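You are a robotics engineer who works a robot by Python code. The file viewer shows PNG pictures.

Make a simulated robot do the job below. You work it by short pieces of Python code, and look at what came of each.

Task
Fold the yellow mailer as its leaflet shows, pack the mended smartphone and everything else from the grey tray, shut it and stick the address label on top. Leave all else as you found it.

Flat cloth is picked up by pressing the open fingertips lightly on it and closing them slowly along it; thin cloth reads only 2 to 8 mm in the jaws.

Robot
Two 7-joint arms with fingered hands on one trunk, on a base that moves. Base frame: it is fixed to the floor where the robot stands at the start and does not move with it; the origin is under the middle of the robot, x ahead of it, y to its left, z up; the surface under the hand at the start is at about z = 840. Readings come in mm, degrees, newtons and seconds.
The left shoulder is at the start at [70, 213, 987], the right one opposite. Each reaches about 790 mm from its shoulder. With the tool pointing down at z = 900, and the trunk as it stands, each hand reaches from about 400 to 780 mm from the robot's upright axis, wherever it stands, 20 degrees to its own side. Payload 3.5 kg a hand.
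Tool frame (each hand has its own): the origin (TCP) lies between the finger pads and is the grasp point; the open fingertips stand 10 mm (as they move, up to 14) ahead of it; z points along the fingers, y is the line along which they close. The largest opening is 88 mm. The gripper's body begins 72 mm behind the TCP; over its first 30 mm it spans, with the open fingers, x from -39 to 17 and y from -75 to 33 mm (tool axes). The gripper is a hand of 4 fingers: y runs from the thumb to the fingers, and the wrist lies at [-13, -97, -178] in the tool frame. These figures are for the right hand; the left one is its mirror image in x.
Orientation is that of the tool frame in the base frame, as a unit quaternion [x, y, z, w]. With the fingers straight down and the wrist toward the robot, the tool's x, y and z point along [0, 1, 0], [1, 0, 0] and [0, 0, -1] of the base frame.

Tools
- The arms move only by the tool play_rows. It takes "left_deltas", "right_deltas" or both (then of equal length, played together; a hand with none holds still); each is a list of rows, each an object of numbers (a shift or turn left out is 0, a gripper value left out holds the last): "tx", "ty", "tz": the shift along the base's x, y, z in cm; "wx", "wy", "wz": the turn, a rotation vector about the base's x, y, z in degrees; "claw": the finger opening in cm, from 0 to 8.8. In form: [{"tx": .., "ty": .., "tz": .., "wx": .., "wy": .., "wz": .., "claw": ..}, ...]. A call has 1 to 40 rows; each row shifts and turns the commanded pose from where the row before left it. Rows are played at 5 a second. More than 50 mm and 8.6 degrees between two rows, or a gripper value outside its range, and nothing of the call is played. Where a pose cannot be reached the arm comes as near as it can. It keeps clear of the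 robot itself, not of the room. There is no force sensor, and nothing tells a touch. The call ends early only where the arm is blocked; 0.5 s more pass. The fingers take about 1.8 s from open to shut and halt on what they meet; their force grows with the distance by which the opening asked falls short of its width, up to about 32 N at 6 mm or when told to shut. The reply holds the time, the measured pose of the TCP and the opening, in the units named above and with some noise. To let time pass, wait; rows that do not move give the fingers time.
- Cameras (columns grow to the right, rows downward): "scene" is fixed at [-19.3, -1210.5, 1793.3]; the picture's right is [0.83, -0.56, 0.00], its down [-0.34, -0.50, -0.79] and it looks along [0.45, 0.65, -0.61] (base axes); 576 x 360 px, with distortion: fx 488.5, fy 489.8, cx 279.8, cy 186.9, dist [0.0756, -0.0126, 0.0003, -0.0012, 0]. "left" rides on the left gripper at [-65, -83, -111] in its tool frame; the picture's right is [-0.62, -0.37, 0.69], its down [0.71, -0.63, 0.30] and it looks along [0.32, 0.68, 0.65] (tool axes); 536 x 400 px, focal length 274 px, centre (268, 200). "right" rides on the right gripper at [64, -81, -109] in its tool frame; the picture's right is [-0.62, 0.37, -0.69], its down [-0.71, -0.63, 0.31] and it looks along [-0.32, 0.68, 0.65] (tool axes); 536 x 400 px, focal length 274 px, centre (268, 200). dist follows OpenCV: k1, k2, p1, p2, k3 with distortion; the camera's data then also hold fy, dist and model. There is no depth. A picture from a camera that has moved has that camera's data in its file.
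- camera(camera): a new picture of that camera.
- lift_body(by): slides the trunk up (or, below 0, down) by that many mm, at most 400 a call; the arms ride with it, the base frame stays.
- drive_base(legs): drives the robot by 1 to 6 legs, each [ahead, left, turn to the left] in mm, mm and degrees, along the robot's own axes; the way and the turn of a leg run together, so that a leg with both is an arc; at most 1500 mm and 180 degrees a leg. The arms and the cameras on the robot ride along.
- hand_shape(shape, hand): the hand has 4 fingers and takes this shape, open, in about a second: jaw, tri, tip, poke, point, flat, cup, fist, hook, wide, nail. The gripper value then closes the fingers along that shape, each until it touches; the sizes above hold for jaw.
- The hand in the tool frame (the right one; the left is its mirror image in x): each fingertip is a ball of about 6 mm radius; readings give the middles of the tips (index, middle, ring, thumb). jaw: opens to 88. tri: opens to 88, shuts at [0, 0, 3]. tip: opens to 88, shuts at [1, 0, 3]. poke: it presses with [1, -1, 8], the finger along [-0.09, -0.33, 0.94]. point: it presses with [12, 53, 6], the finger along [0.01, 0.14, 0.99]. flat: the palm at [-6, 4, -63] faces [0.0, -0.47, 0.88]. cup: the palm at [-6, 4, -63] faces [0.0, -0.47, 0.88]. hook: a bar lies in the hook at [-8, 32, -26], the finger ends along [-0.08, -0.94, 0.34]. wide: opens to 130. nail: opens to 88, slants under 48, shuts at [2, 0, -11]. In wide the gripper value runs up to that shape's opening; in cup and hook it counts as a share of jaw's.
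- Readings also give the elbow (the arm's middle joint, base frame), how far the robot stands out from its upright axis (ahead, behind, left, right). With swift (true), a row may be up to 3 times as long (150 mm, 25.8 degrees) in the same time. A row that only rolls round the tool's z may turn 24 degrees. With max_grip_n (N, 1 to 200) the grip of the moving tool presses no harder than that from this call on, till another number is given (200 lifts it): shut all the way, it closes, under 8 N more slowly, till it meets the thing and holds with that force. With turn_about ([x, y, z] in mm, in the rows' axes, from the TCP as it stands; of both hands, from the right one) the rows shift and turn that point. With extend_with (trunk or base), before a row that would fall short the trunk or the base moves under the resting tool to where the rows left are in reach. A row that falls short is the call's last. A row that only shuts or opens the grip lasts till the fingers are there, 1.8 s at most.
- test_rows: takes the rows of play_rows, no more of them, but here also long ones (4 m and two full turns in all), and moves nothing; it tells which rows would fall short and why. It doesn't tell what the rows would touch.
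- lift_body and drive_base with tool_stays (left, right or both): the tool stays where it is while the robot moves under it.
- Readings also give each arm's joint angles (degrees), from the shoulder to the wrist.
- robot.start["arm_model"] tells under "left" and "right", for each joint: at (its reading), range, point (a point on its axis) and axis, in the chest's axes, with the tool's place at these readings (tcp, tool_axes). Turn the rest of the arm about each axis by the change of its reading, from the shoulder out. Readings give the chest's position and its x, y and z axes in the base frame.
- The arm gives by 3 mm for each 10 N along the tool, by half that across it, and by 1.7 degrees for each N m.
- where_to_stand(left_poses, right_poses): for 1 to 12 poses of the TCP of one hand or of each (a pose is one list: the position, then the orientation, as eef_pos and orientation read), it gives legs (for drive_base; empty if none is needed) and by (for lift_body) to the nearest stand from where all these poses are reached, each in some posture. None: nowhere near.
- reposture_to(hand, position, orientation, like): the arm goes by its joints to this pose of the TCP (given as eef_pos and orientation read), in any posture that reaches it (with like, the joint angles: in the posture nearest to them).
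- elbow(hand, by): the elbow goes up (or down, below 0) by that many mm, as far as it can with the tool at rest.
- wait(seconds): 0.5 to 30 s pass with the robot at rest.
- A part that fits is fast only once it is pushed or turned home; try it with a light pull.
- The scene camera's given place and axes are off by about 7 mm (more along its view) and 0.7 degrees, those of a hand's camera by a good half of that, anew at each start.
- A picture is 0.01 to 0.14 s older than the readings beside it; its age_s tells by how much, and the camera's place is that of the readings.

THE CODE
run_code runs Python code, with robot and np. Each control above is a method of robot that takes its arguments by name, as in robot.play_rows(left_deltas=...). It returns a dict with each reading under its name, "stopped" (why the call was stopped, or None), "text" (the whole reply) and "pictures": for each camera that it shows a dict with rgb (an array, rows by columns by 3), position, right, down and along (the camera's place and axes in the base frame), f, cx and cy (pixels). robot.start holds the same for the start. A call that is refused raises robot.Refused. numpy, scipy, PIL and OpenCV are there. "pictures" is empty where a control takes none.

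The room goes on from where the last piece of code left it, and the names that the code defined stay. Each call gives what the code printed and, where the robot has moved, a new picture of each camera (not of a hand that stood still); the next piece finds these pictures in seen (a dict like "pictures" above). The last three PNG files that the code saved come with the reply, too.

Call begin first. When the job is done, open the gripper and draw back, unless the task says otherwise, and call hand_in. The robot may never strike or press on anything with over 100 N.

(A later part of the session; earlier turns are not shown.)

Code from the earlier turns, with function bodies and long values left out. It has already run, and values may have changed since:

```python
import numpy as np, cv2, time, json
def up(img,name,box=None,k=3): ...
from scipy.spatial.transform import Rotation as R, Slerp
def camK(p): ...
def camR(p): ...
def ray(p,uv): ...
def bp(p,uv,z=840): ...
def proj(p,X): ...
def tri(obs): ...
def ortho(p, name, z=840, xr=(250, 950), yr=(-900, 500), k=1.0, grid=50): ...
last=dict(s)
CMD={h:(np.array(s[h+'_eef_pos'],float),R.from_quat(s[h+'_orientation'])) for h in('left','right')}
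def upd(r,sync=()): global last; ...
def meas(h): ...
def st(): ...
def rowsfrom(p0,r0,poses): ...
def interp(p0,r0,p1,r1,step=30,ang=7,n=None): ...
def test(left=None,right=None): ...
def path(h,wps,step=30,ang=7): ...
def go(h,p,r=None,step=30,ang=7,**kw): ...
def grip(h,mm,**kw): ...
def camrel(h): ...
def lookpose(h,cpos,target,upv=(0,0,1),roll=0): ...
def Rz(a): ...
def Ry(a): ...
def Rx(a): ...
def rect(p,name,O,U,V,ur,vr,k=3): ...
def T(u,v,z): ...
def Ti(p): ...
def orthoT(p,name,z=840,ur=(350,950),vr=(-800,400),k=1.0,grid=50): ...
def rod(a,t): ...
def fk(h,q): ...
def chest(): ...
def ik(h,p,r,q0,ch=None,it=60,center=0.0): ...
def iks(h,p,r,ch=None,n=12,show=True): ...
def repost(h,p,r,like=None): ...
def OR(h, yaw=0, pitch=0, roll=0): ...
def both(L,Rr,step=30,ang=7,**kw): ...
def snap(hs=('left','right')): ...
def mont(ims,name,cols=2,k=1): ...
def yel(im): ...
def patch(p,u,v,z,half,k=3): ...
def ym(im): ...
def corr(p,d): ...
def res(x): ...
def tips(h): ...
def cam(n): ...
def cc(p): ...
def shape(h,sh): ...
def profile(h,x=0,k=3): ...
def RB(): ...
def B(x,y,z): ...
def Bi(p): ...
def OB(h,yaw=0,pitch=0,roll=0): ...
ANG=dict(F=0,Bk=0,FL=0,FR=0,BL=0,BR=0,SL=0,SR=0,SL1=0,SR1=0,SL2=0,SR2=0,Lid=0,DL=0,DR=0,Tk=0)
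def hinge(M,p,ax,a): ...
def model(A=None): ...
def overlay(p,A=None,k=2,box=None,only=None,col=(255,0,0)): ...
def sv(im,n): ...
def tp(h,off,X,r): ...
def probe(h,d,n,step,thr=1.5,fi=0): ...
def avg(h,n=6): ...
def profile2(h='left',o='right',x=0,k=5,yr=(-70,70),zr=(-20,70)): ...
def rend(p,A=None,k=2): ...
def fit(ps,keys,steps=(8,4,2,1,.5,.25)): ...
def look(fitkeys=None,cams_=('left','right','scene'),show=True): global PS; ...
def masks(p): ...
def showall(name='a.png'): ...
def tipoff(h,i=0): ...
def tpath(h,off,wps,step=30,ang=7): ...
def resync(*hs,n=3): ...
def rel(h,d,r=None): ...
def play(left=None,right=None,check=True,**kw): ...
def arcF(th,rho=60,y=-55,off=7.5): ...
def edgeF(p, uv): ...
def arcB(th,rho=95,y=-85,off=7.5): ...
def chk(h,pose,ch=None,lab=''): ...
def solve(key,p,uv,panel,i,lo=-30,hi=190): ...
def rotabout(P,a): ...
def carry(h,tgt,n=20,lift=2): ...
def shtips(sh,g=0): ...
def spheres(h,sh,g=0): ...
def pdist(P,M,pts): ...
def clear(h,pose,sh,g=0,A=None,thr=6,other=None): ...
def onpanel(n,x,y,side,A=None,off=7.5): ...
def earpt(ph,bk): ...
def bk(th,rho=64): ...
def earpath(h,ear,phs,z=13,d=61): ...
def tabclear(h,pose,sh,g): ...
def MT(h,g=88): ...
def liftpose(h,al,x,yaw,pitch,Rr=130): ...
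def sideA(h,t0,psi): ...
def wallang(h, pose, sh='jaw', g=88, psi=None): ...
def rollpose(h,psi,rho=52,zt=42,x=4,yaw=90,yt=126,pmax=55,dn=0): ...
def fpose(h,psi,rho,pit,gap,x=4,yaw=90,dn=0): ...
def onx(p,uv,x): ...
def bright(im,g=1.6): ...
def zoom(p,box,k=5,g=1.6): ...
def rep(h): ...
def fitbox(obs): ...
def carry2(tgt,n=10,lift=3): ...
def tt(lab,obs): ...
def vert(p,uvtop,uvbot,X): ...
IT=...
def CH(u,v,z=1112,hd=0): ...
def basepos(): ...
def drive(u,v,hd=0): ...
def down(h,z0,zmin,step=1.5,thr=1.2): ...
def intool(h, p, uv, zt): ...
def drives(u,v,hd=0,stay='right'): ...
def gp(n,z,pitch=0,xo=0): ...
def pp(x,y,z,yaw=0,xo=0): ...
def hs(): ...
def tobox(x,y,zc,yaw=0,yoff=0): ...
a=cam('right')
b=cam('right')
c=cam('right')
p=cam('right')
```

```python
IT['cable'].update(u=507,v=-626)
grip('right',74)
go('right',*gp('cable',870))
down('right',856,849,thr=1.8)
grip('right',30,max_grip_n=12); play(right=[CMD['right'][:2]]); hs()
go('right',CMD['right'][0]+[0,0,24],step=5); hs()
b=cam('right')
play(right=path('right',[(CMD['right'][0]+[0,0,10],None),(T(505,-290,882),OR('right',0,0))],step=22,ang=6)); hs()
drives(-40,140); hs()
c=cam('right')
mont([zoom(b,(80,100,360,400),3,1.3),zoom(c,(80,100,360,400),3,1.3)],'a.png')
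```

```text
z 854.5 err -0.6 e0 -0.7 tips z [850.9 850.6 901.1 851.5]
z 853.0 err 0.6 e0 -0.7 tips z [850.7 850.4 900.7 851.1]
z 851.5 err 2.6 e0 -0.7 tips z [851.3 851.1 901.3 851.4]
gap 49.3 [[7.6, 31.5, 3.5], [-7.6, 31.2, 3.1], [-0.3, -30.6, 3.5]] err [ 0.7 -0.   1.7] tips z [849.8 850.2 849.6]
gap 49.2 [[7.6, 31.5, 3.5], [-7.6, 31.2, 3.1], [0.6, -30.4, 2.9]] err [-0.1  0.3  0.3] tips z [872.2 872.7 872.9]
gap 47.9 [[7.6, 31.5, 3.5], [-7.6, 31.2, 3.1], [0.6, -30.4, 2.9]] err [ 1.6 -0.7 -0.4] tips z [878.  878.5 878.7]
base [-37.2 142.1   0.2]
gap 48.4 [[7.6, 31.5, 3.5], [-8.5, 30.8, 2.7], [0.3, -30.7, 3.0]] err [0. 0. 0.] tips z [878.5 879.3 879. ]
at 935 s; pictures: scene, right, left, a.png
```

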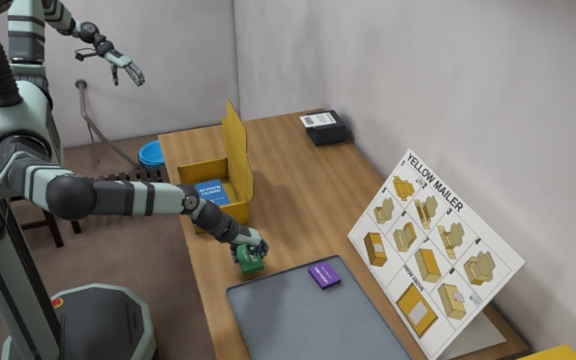

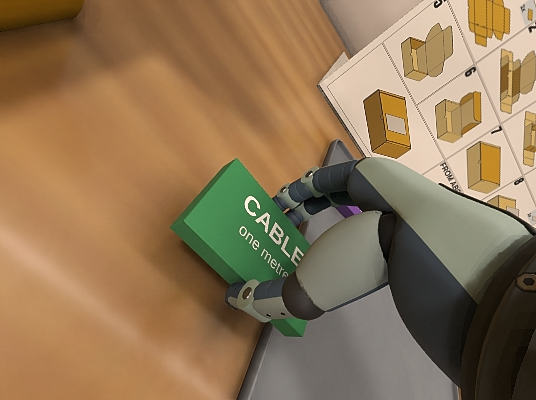

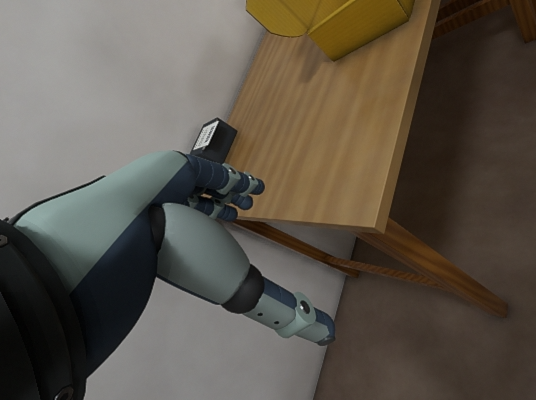

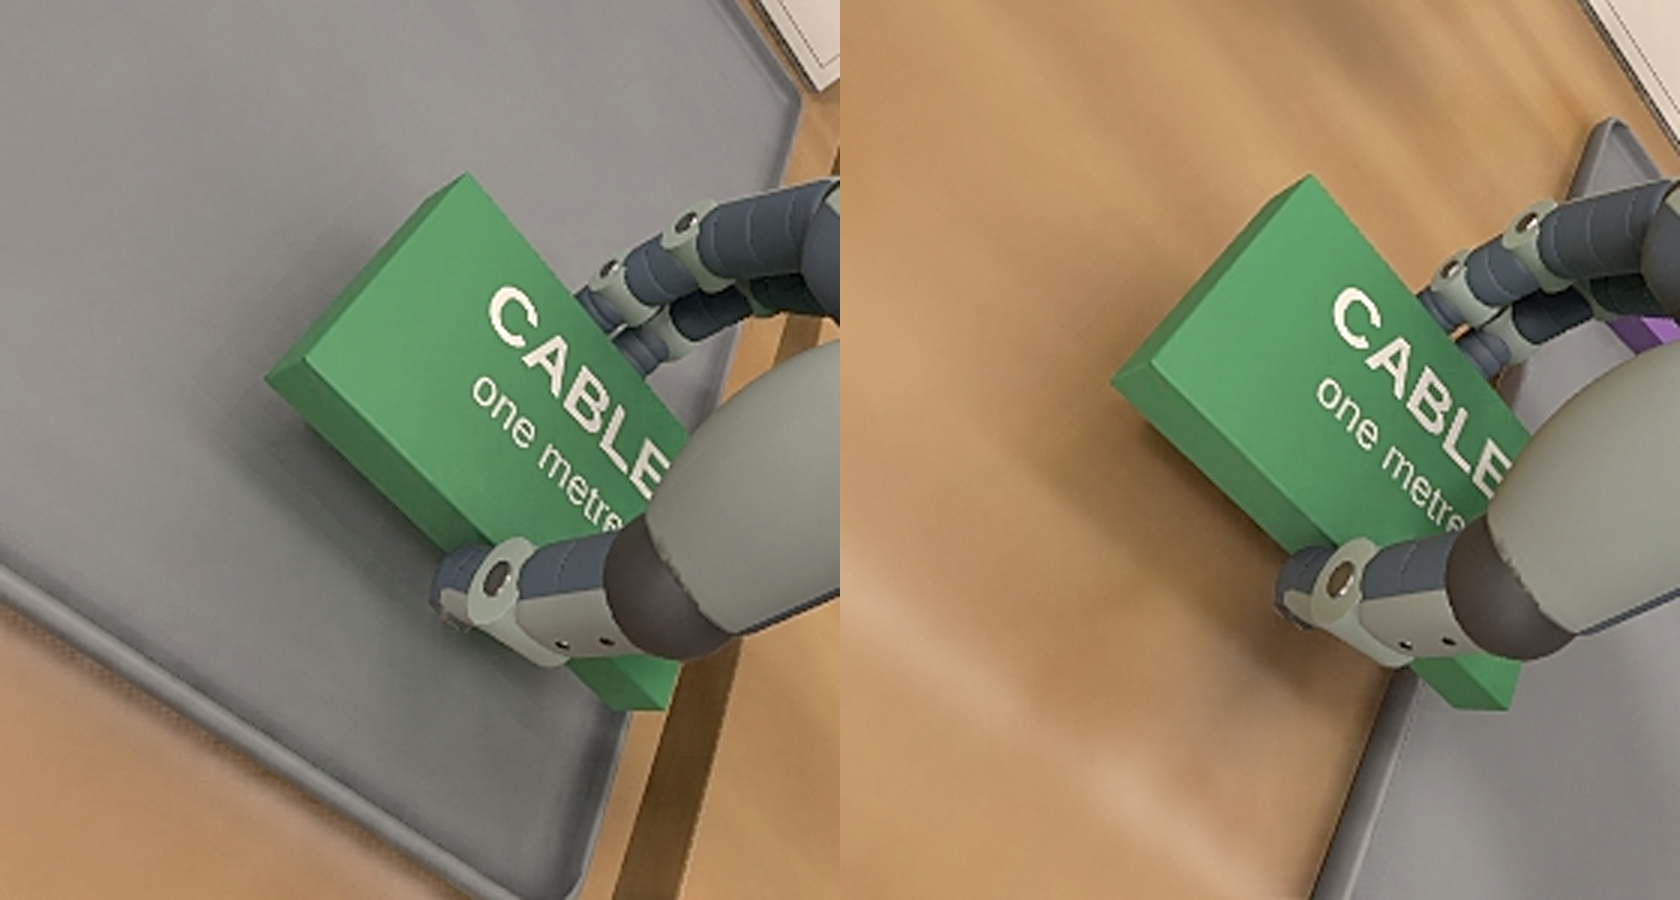

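```python
tobox(2,39,38,1)
down('right',881,873,thr=1.8)
go('right',CMD['right'][0]+[0,0,2])
grip('right',68)
go('right',CMD['right'][0]+[0,0,88],step=20)
p=cam('right'); orthoT(p,'b.png',z=881,ur=(390,570),vr=(-130,130),k=3,grid=20)
go('right',T(480,-260,975),OR('right',0,0))
drive(20,-120)
go('right',*gp('ear',930))
p=cam('right'); orthoT(p,'a.png',z=857,ur=(560,780),vr=(-500,-280),k=4,grid=20)
```

```text
gap 47.7 [[7.6, 31.5, 3.5], [-7.1, 30.9, 2.4], [0.9, -31.0, 2.9]] err [1.3 1.1 1.1] tips z [885.9 887.1 886.8]
z 879.5 err 0.4 e0 0.6 tips z [876.3 877.4 934.5 877.1]
z 878.0 err 2.2 e0 0.6 tips z [876.6 877.7 934.8 877.4]
z 876.5 err 1.9 e0 0.6 tips z [874.8 875.9 933.  875.6]
z 875.0 err 3.4 e0 0.6 tips z [874.9 876.  933.  875.5]
base [  19.5 -118.5    0. ]
at 955 s; pictures: scene, right, left, b.png, a.png
```

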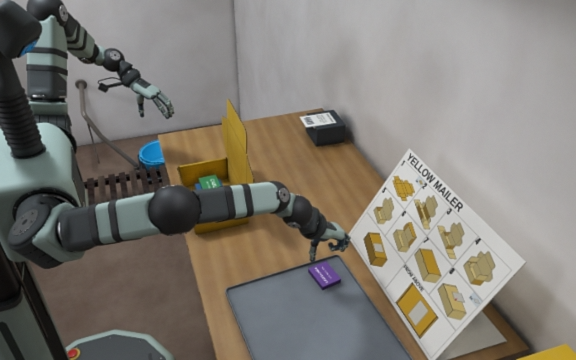

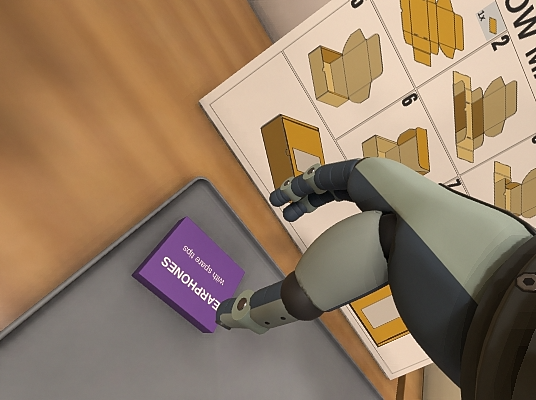

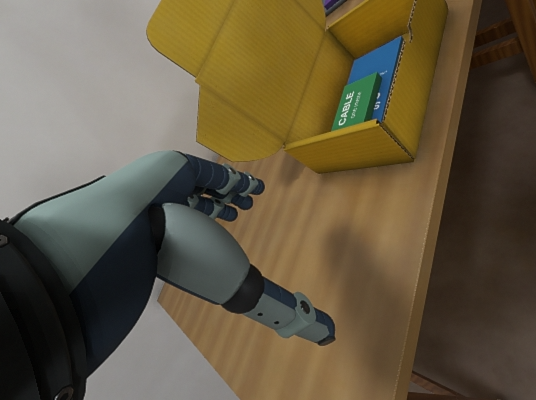

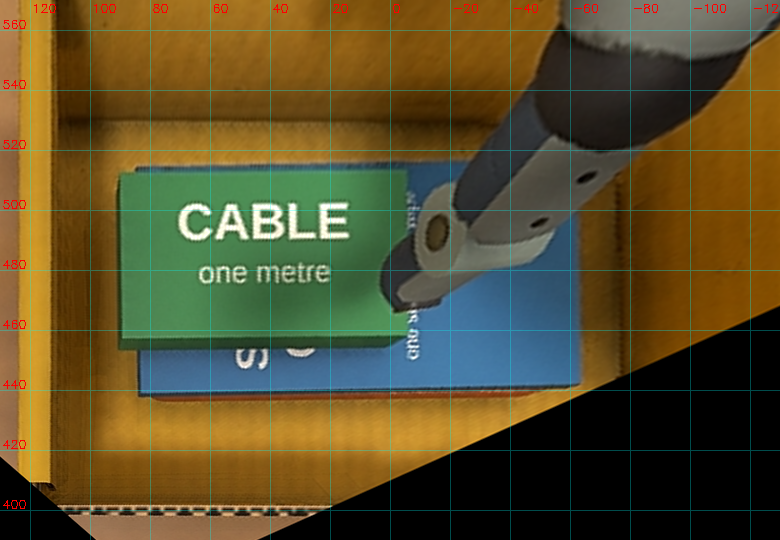

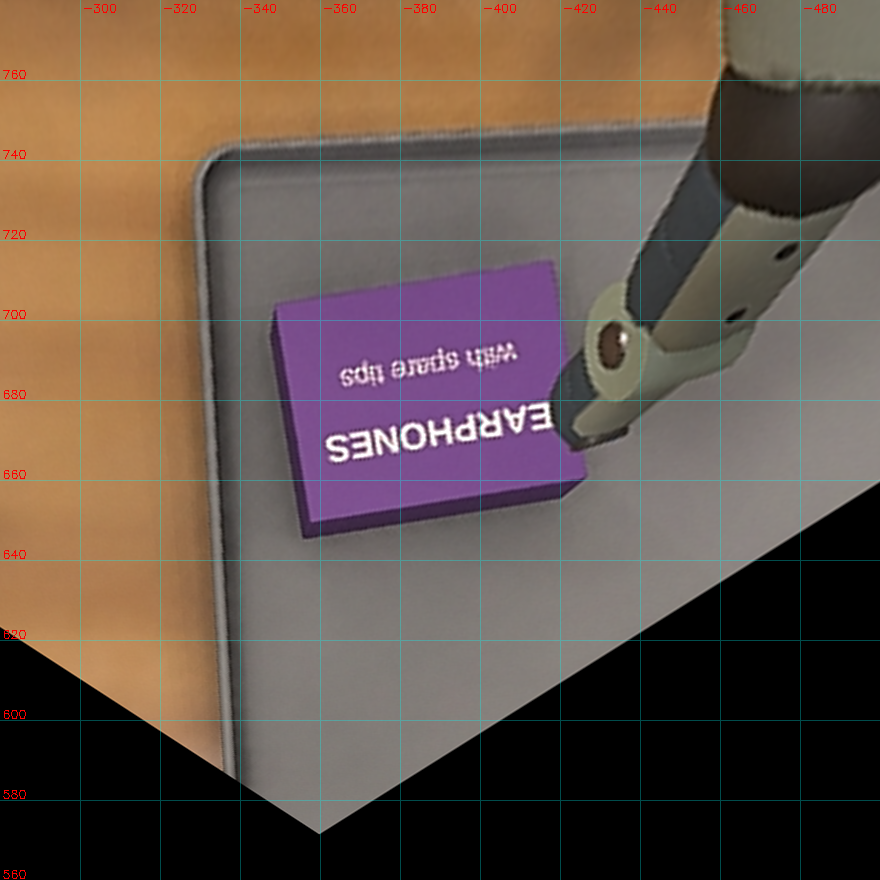

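```python
IT['ear'].update(u=682,v=-387.5)
grip('right',74)
go('right',*gp('ear',872))
down('right',856,849,thr=1.8)
grip('right',30,max_grip_n=12); play(right=[CMD['right'][:2]]); hs()
go('right',CMD['right'][0]+[0,0,28],step=5); hs()
assert last['right_finger_gap']>42
play(right=path('right',[(T(505,-260,882),OR('right',0,0))],step=22,ang=6)); hs()
drives(-40,100); hs()
assert last['right_finger_gap']>42
tobox(2,-48,38,1)
down('right',881,873,thr=1.8)
sv(zoom(cam('right'),(60,60,420,400),3,1.3),'a.png')
```

```text
z 854.5 err -0.8 e0 0.6 tips z [851.  850.8 899.9 850.6]
z 853.0 err 0.0 e0 0.6 tips z [850.3 850.1 899.2 849.9]
z 851.5 err 1.5 e0 0.6 tips z [850.6 849.8 899.2 849.6]
z 850.0 err 3.0 e0 0.6 tips z [850.7 850.1 899.2 849.5]
gap 48.9 [[7.9, 29.0, 3.0], [-6.9, 29.9, 2.5], [0.0, -33.2, 2.5]] err [-0.8 -1.5  2.9] tips z [850.  850.5 850.3]
gap 48.2 [[7.6, 28.3, 2.7], [-7.3, 28.8, 3.2], [0.0, -33.2, 2.5]] err [-1.  -0.8  0.3] tips z [875.6 875.2 875.8]
gap 48.2 [[7.6, 28.3, 2.7], [-7.3, 28.8, 3.2], [0.0, -33.2, 2.5]] err [-1.6  0.8  0.4] tips z [879.7 879.2 879.9]
base [-40.1 102.4   0.2]
gap 48.3 [[7.6, 28.3, 2.7], [-7.3, 28.8, 3.2], [0.0, -33.2, 2.5]] err [0. 0. 0.] tips z [879.7 879.2 879.9]
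gap 48.3 [[7.6, 28.3, 2.7], [-7.3, 28.8, 3.2], [0.0, -33.2, 2.5]] err [ 0.6 -1.2 -1.3] tips z [884.5 884.  884.7]
z 879.5 err 0.5 e0 1.1 tips z [877.3 876.8 934.6 877.5]
z 878.0 err 0.4 e0 1.1 tips z [875.7 875.1 933.  876. ]
z 876.5 err 1.5 e0 1.1 tips z [875.3 874.4 932.6 876. ]
z 875.0 err 2.9 e0 1.1 tips z [875.2 874.3 932.6 875.9]
z 873.5 err 5.1 e0 1.1 tips z [876.  875.1 933.2 876.6]
at 978 s; pictures: scene, right, left, a.png
```

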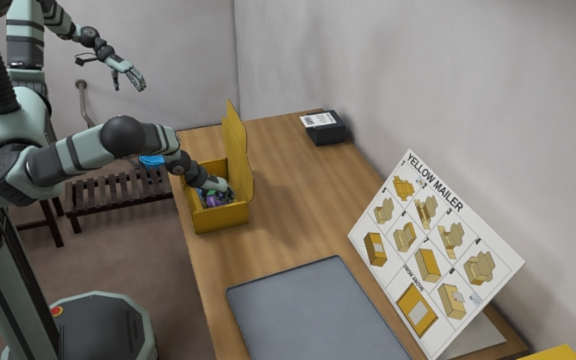

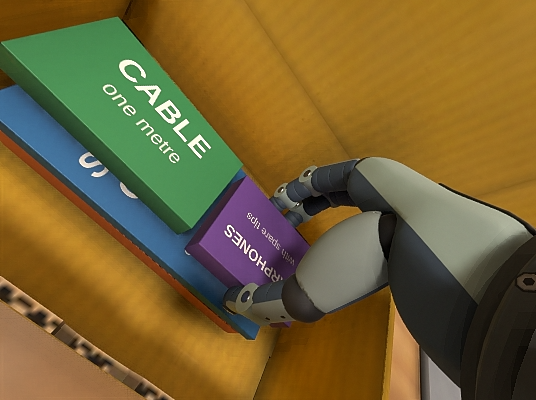

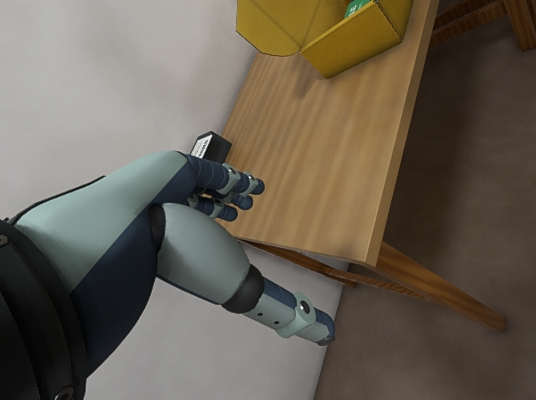

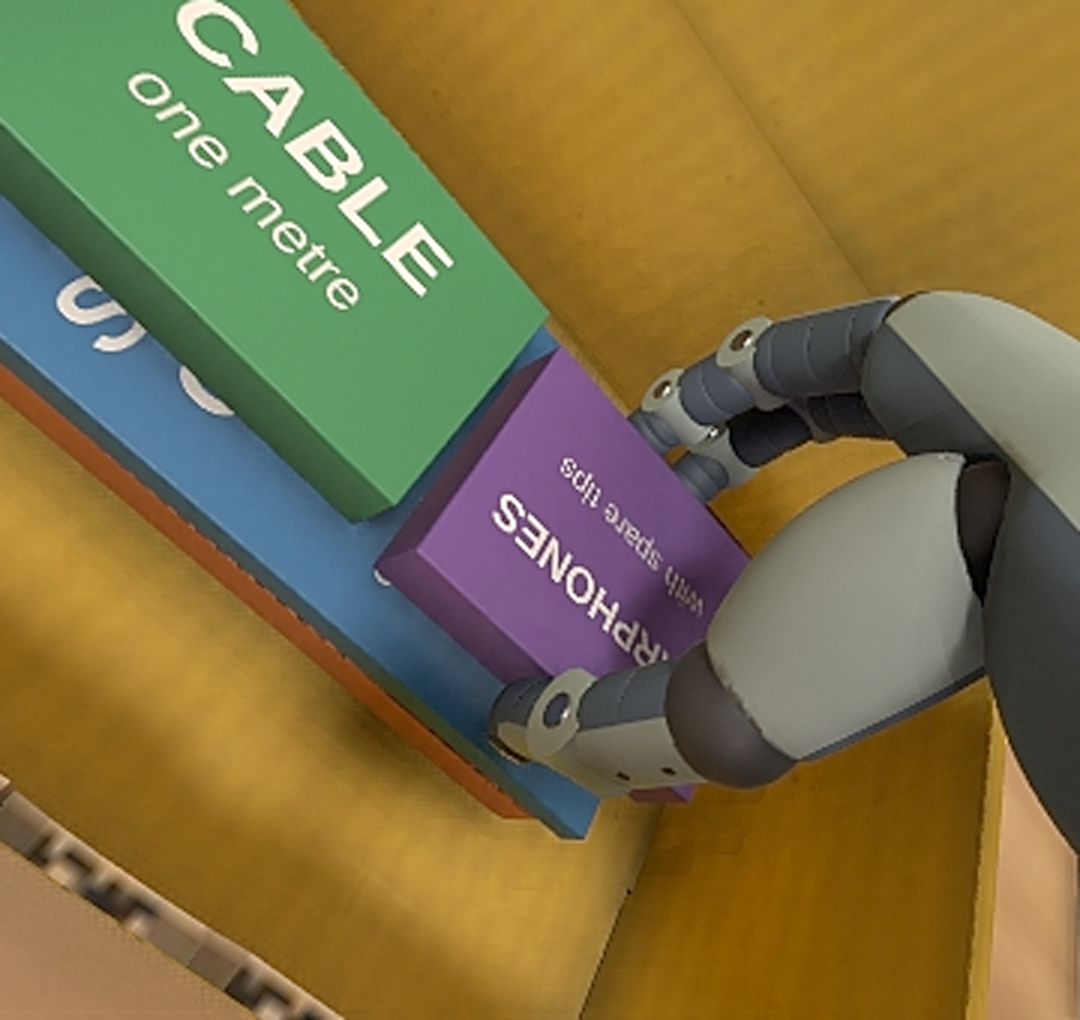

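```python
go('right',CMD['right'][0]+[0,0,4])
grip('right',68)
go('right',CMD['right'][0]+[0,0,88],step=20)
p=cam('right'); orthoT(p,'b.png',z=881,ur=(390,570),vr=(-130,130),k=3,grid=20)
go('right',T(480,-260,985),OR('right',0,0))
drive(20,-150)
go('right',T(640,-420,990),OR('right',10,0))
LF=cam('right'); sv(np.rot90(cv2.resize(LF['rgb'],None,fx=3,fy=3,interpolation=cv2.INTER_CUBIC)).copy(),'a.png')
```

```text
base [  16.1 -154.5   -0.3]
at 988 s; pictures: scene, right, left, b.png, a.png
```

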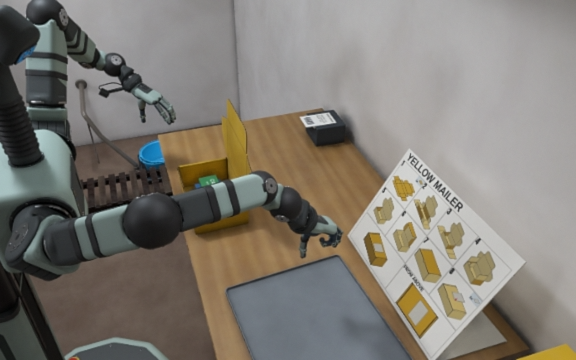

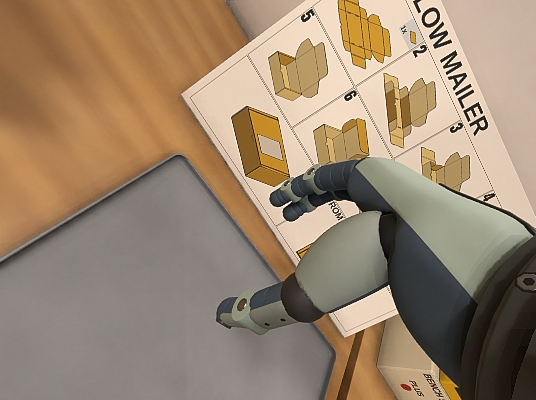

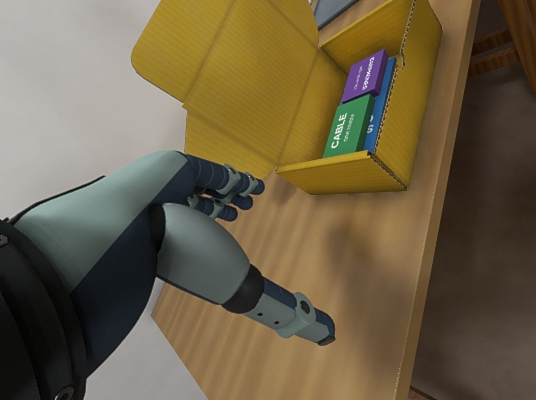

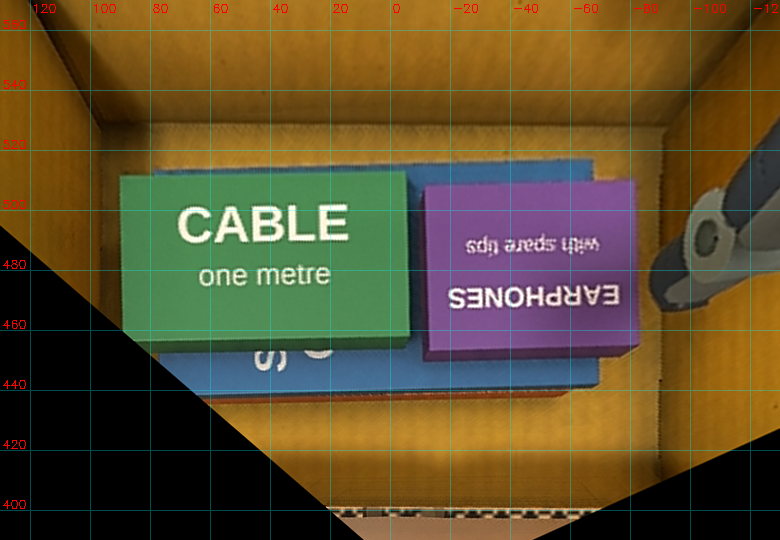

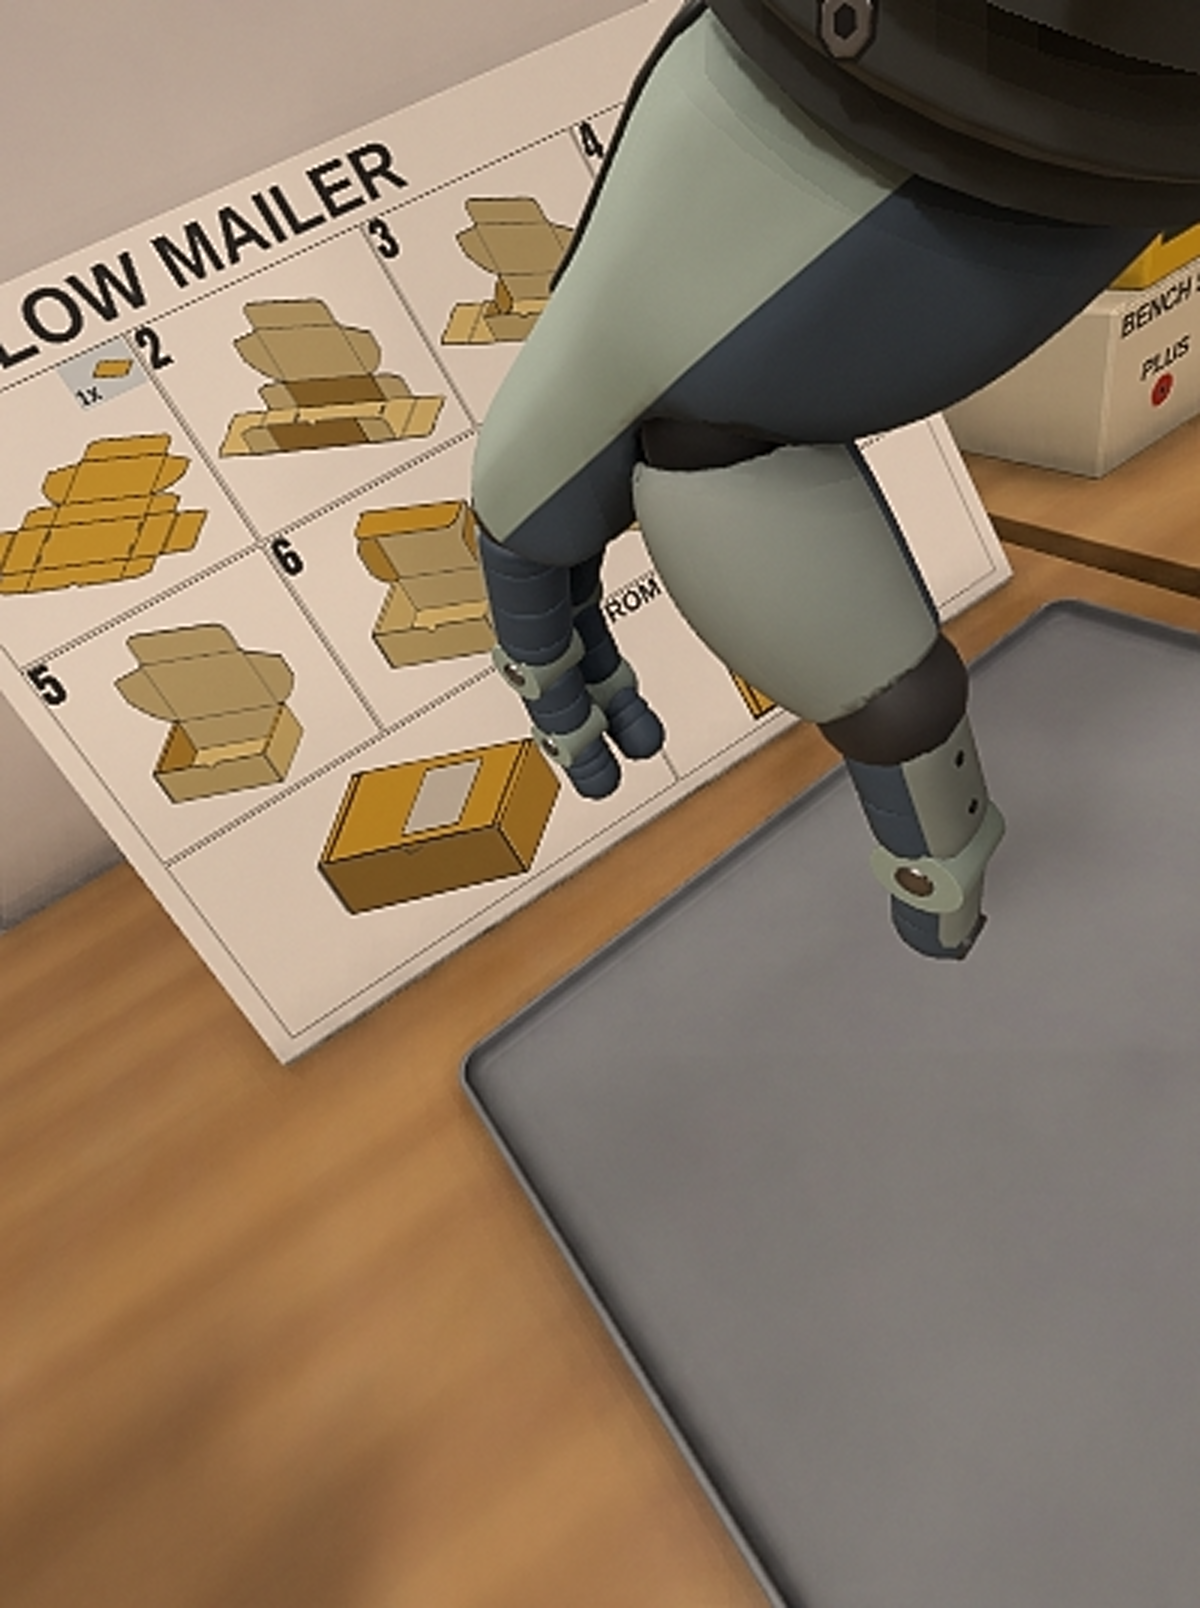

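```python
ANG.update(F=88,Bk=89,Lid=1,DR=4,DL=0)
SHT_tri=lambda g:[[7,6+g/2,3],[-7,6+g/2,3],[-21.5,-5.7,-45],[0,-6-g/2,2]]
_sht=shtips
def shtips(sh,g=0): return SHT_tri(g) if sh=='tri' else _sht(sh,g)
def tuckpose(L,ph,tw=0,t=48,y=-88,lean=0):
    A={'Lid':L,'Tk':ph};X=onpanel('Tk',302.3+t,y,1,A,off=0)
    r=RB()*Ry(-(ANG['Bk']-90+L+ph+tw))*Rz(-lean)*R.from_matrix(np.array([[0,0,1],[1,0,0],[0,1,0]]).T)
    return tp('right',[0,0,3],X,r)
TW=[(1,0,0),(4,10,3),(8,25,6),(11,45,8),(12,65,8),(12,85,8),(12,100,8)]
for w in TW:
    ps=tuckpose(*w);print(w,np.round(Bi(ps[0])),{k:v for k,v in clear('right',ps,'tri',3,{'Lid':w[0],'Tk':w[1]},thr=10).items() if not k.startswith('Tk:tip')})
for stand in[(0,0),(-60,0),(0,-80)]:
    print(stand)
    for w in (TW[0],TW[3],TW[-1]): chk('right',tuckpose(*w),ch=CH(*stand))
```

```text
(1, 0, 0) [ 79. -91. 275.] {'Tk:f0': 5, 'Tk:f1': 5, 'Tk:th': 3}
(4, 10, 3) [ 60. -91. 274.] {'Tk:f0': 5, 'Tk:f1': 6, 'Tk:th': 3}
(8, 25, 6) [ 35. -91. 267.] {'Tk:f0': 4, 'Tk:f1': 6, 'Tk:th': 3}
(11, 45, 8) [ 13. -91. 252.] {'Tk:f0': 4, 'Tk:f1': 6, 'Tk:th': 3}
(12, 65, 8) [  4. -91. 236.] {'Tk:f0': 4, 'Tk:f1': 6, 'Tk:th': 3}
(12, 85, 8) [  3. -91. 219.] {'Tk:f0': 4, 'Tk:f1': 6, 'Tk:th': 3, 'DR:palm': 8}
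(12, 100, 8) [  5. -91. 207.] {'Tk:f0': 4, 'Tk:f1': 6, 'Tk:th': 3, 'DR:palm': 2}
(0, 0)
 right [([115, 57, 53, 106, -20, -6, 8], 38, [241, -446, 1170])]
 right [([55, 55, 108, 102, -33, -35, -62], 39, [231, -439, 1008])]
 right [([54, 35, 114, 69, -51, -83, -86], 32, [285, -359, 970])]
(-60, 0)
 right [([111, 47, 52, 89, -25, -12, 15], 55, [220, -411, 1172])]
 right [([74, 45, 81, 80, -56, -34, -43], 28, [229, -400, 1044])]
 right [([59, 24, 124, 48, -25, -96, -101], 19, [257, -311, 982])]
(0, -80)
 right [([113, 45, 55, 107, -21, 6, 10], 37, [283, -484, 1182])]
 right [([79, 44, 72, 100, -54, -20, -59], 30, [296, -476, 1058])]
 right [([62, 28, 98, 69, -55, -72, -91], 29, [312, -408, 986])]
at 988 s; pictures: none, as the robot has not moved
```

```python
def tuckpose(L,ph,tw=0,t=47,y=-87,lean=14):
    A={'Lid':L,'Tk':ph};X=onpanel('Tk',302.3+t,y,1,A,off=0)
    r=RB()*Ry(-(ANG['Bk']-90+L+ph+tw))*Rx(-lean)*R.from_matrix(np.array([[0,0,1],[1,0,0],[0,1,0]]).T)
    return tp('right',[0,0,3],X,r)
for w in TW[-2:]:
    ps=tuckpose(*w);print(w,{k:v for k,v in clear('right',ps,'tri',3,{'Lid':w[0],'Tk':w[1]},thr=15).items() if not k.startswith('Tk:')})
go('right',T(470,-400,1050),OR('right',30,20))
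drive(-10,-20)
pre=tuckpose(1,0,y=-150)
q,e,_=ik('right',*pre,[115,57,53,106,-20,-6,8]);print(q,e)
repost('right',*pre,like=q)
go('left',B(-50,310,150),OB('left',75,25))
grip('right',40)
look(); st()
print(test(right=[tuckpose(*w) for w in TW]))
```

```text
(12, 85, 8) {}
(12, 100, 8) {}
base [ -7.2 -20.    0.2]
[124.8  58.9  48.6 102.3  -6.3 -15.5   3.7] 0.0004363486349214735
left [496.8 190.8 990.5] err [0.5 1.8 0. ] 0.4 gap 83.0 jaw q [143.2, 46.3, -24.7, 86.8, -70.6, -52.2, -65.3] elb [295.2, 349.8, 1255.9]
right [ 499.9 -292.5 1115.2] err [-0.8 -1.1 -0.1] 0.2 gap 39.9 tri q [124.0, 59.8, 50.3, 103.1, -5.0, -15.1, 2.9] elb [80.5, -516.2, 1196.6]
t 998.7 base [-12.1, -17.4, -14.8] chest [-12.4, -18.2, 1120.1]
every row is in reach
right fingertips at the last pose, as now bent (base frame): [[431.0, -203.0, 1068.0], [441.0, -209.0, 1074.0], [444.0, -263.0, 1047.0], [460.0, -213.0, 1025.0]]
at 999 s; pictures: scene, right, left, a.png
```

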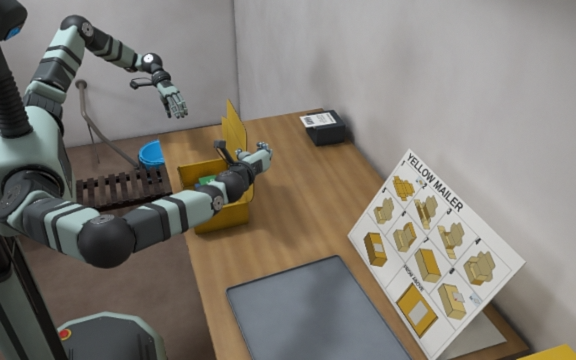

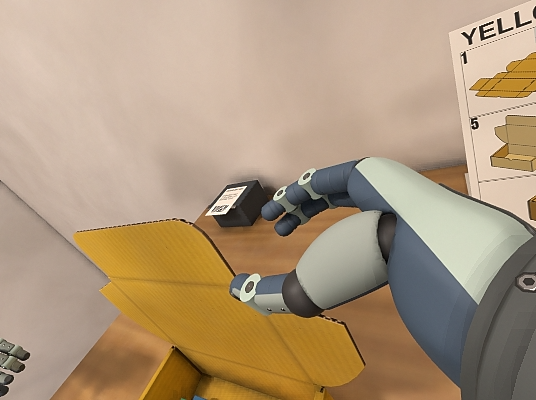

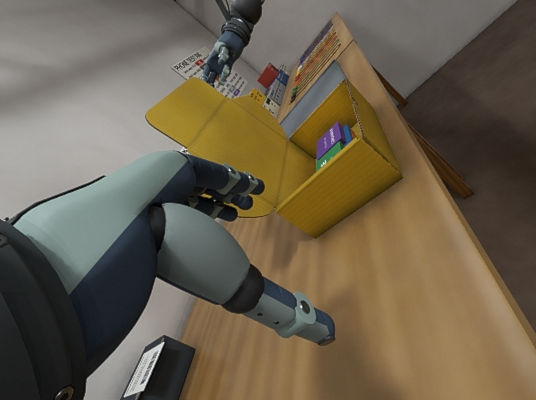

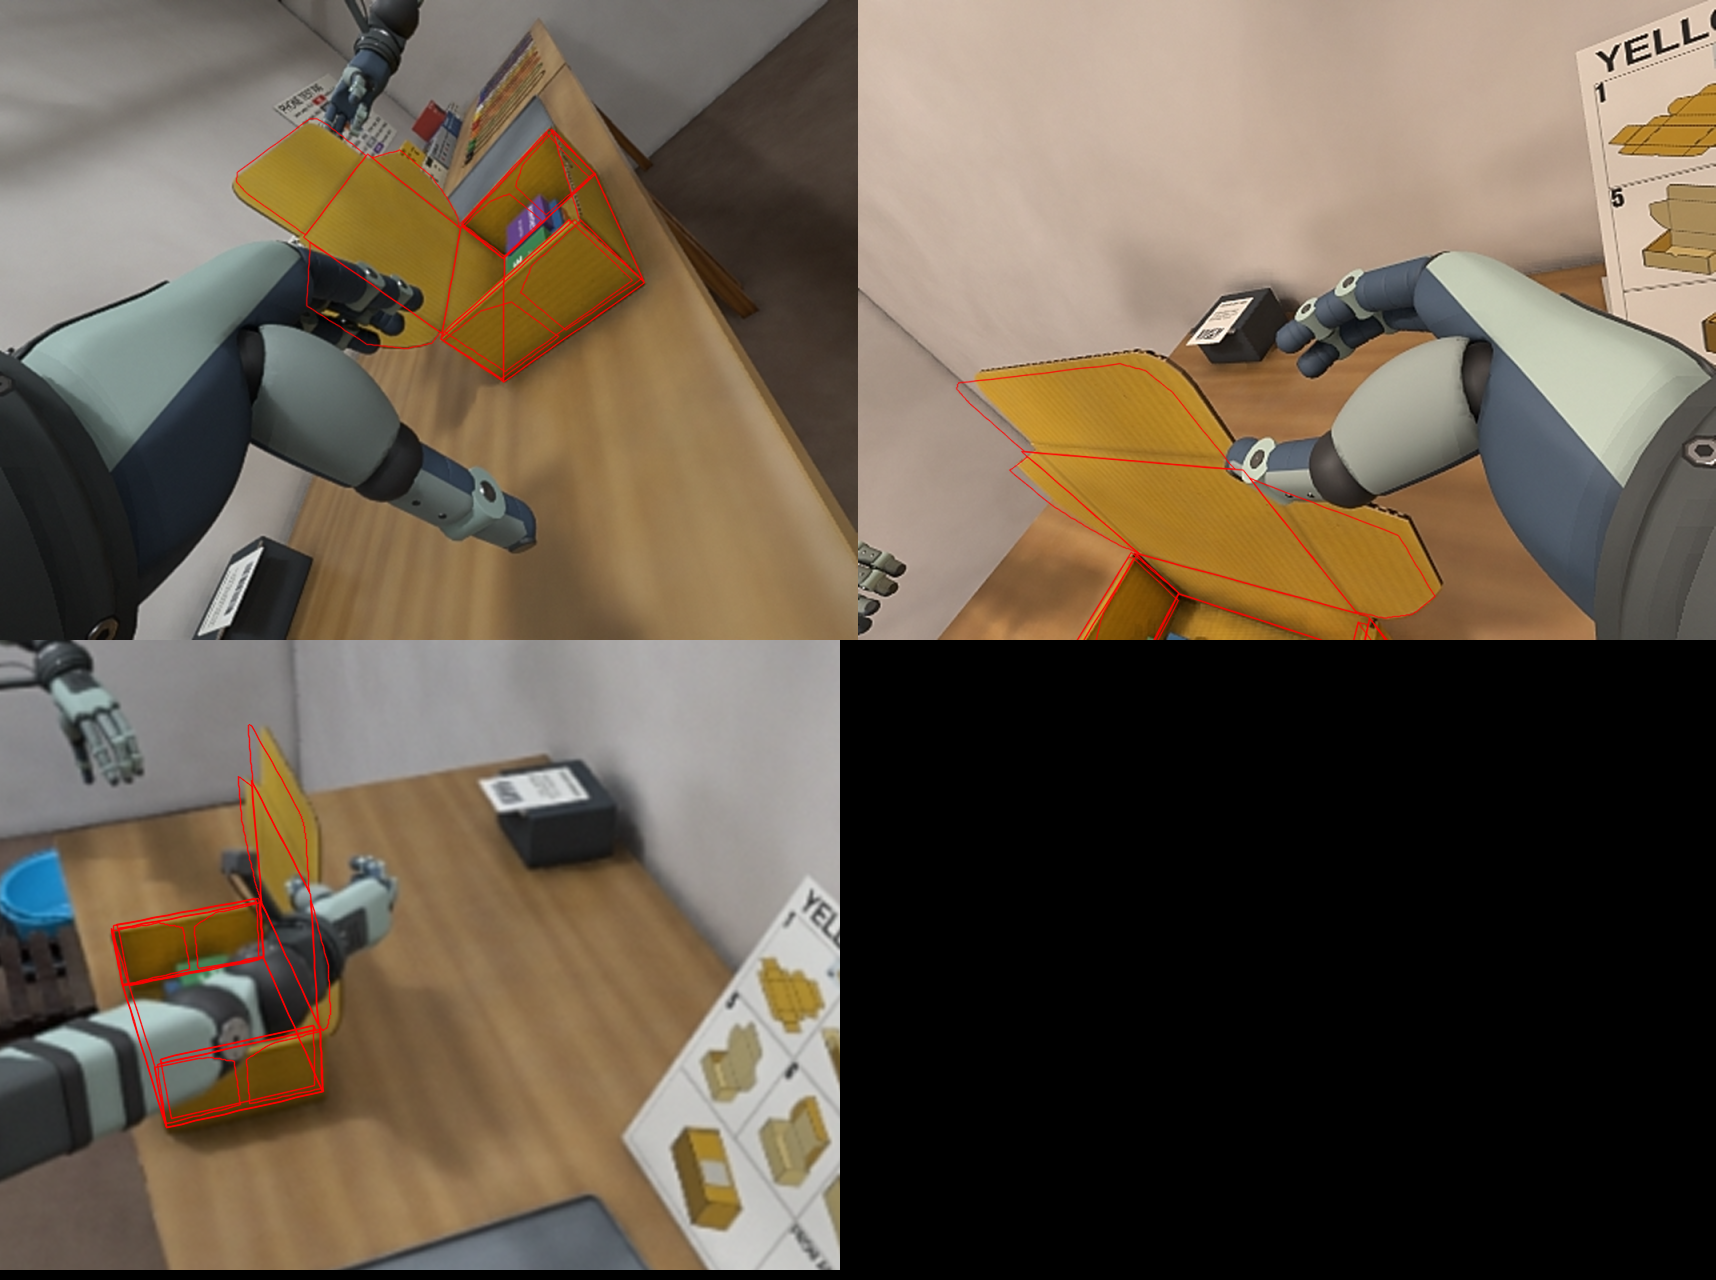

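```python
print(solve('Lid',PS['right'],(150,220),'Tk',7,-15,15), solve('Lid',PS['right'],(140,223),'Tk',3,-15,15), solve('Bk',PS['right'],(140,223),'Tk',3,75,100))
ANG.update(Bk=88,Lid=-1.2)
go('right',*tuckpose(-1.2,0,y=-135))
go('right',*tuckpose(-1.2,0),step=15)
look(cams_=('right','left'))
```

```text
(np.float64(38.2), np.float64(-15.0)) (np.float64(0.7), np.float64(-1.0)) (np.float64(0.6), np.float64(87.5))
at 1001 s; pictures: scene, right, a.png
```

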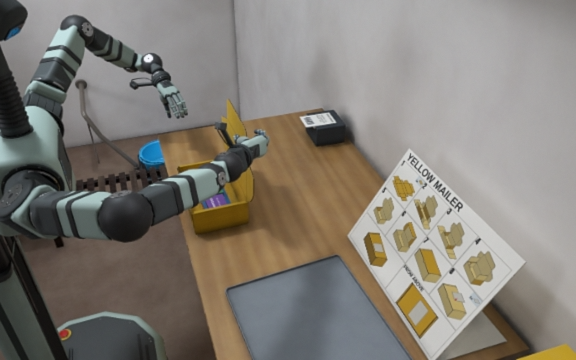

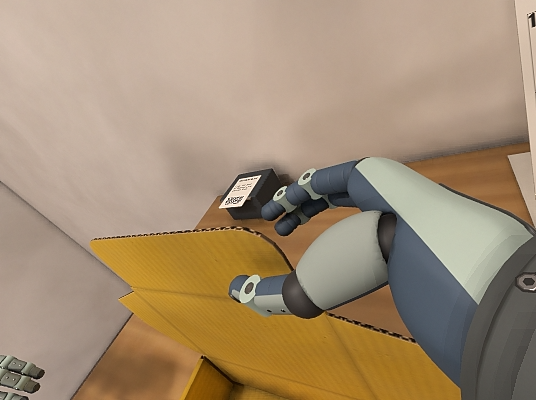

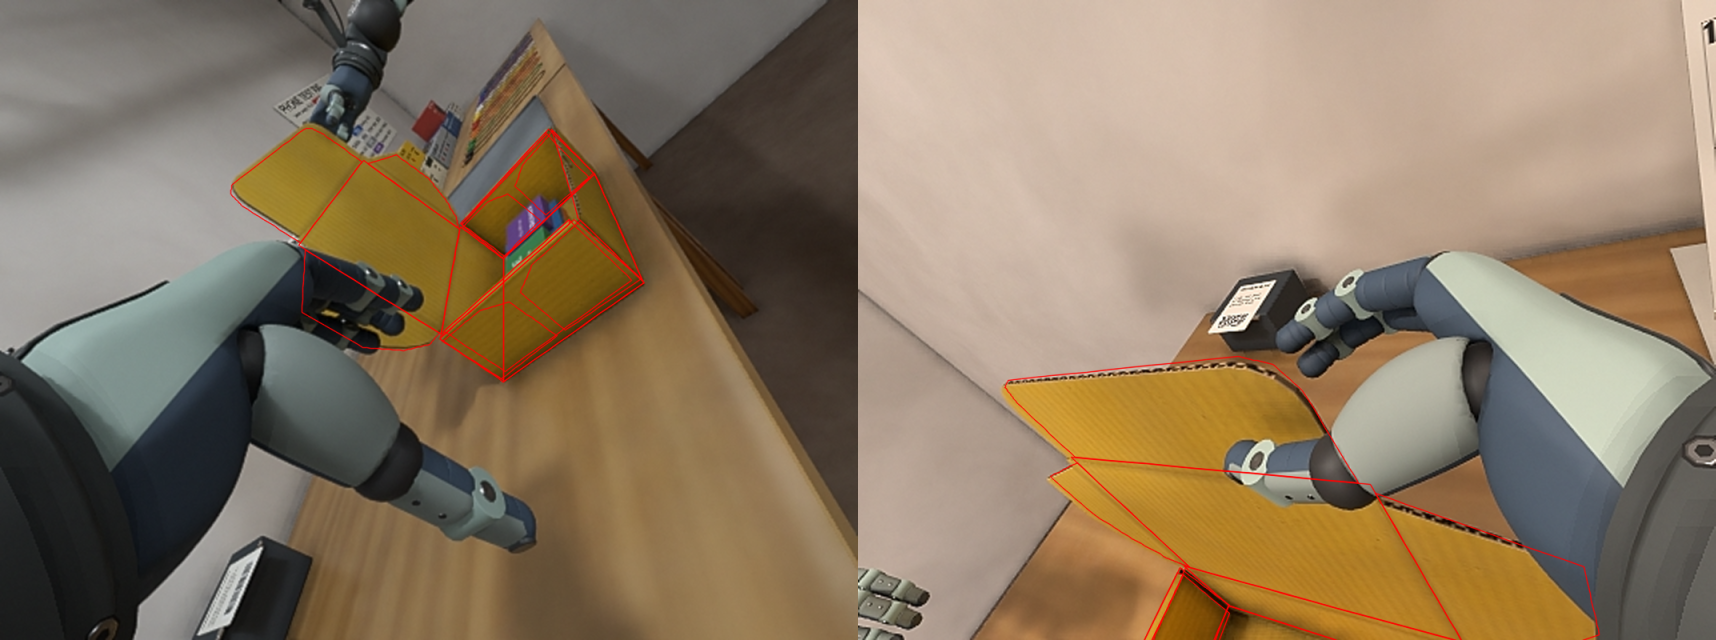

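```python
grip('right',0,max_grip_n=200); print(last['right_finger_gap'],last['right_fingertips'])
Ws=[(np.interp(ph,[0,10,25,45,65,100],[-1.2,3,8,11,12,12]),ph,np.interp(ph,[0,25,45,100],[0,6,8,8])) for ph in np.arange(4,65,4.)]
play(right=[tuckpose(*w) for w in Ws])
ANG.update(Lid=12,Tk=64)
look(); print(last['right_finger_gap'],last['right_fingertips']); rep('right')
```

```text
0.2 [[3.0, 2.5, 3.7], [-6.3, 2.3, 2.5], [-21.0, -6.5, -48.9], [0.2, -7.2, 2.0]]
0.2 [[8.2, 5.1, 3.5], [-7.1, 1.6, 2.2], [-21.2, -4.6, -54.9], [2.8, -4.8, 2.1]]
right [  7.4 -91.  241.2] err [-1.  -1.1  3.3] gap 0.2 [ -85.6  -90.6 -149.4  -88.2]
at 1007 s; pictures: scene, right, a.png
```

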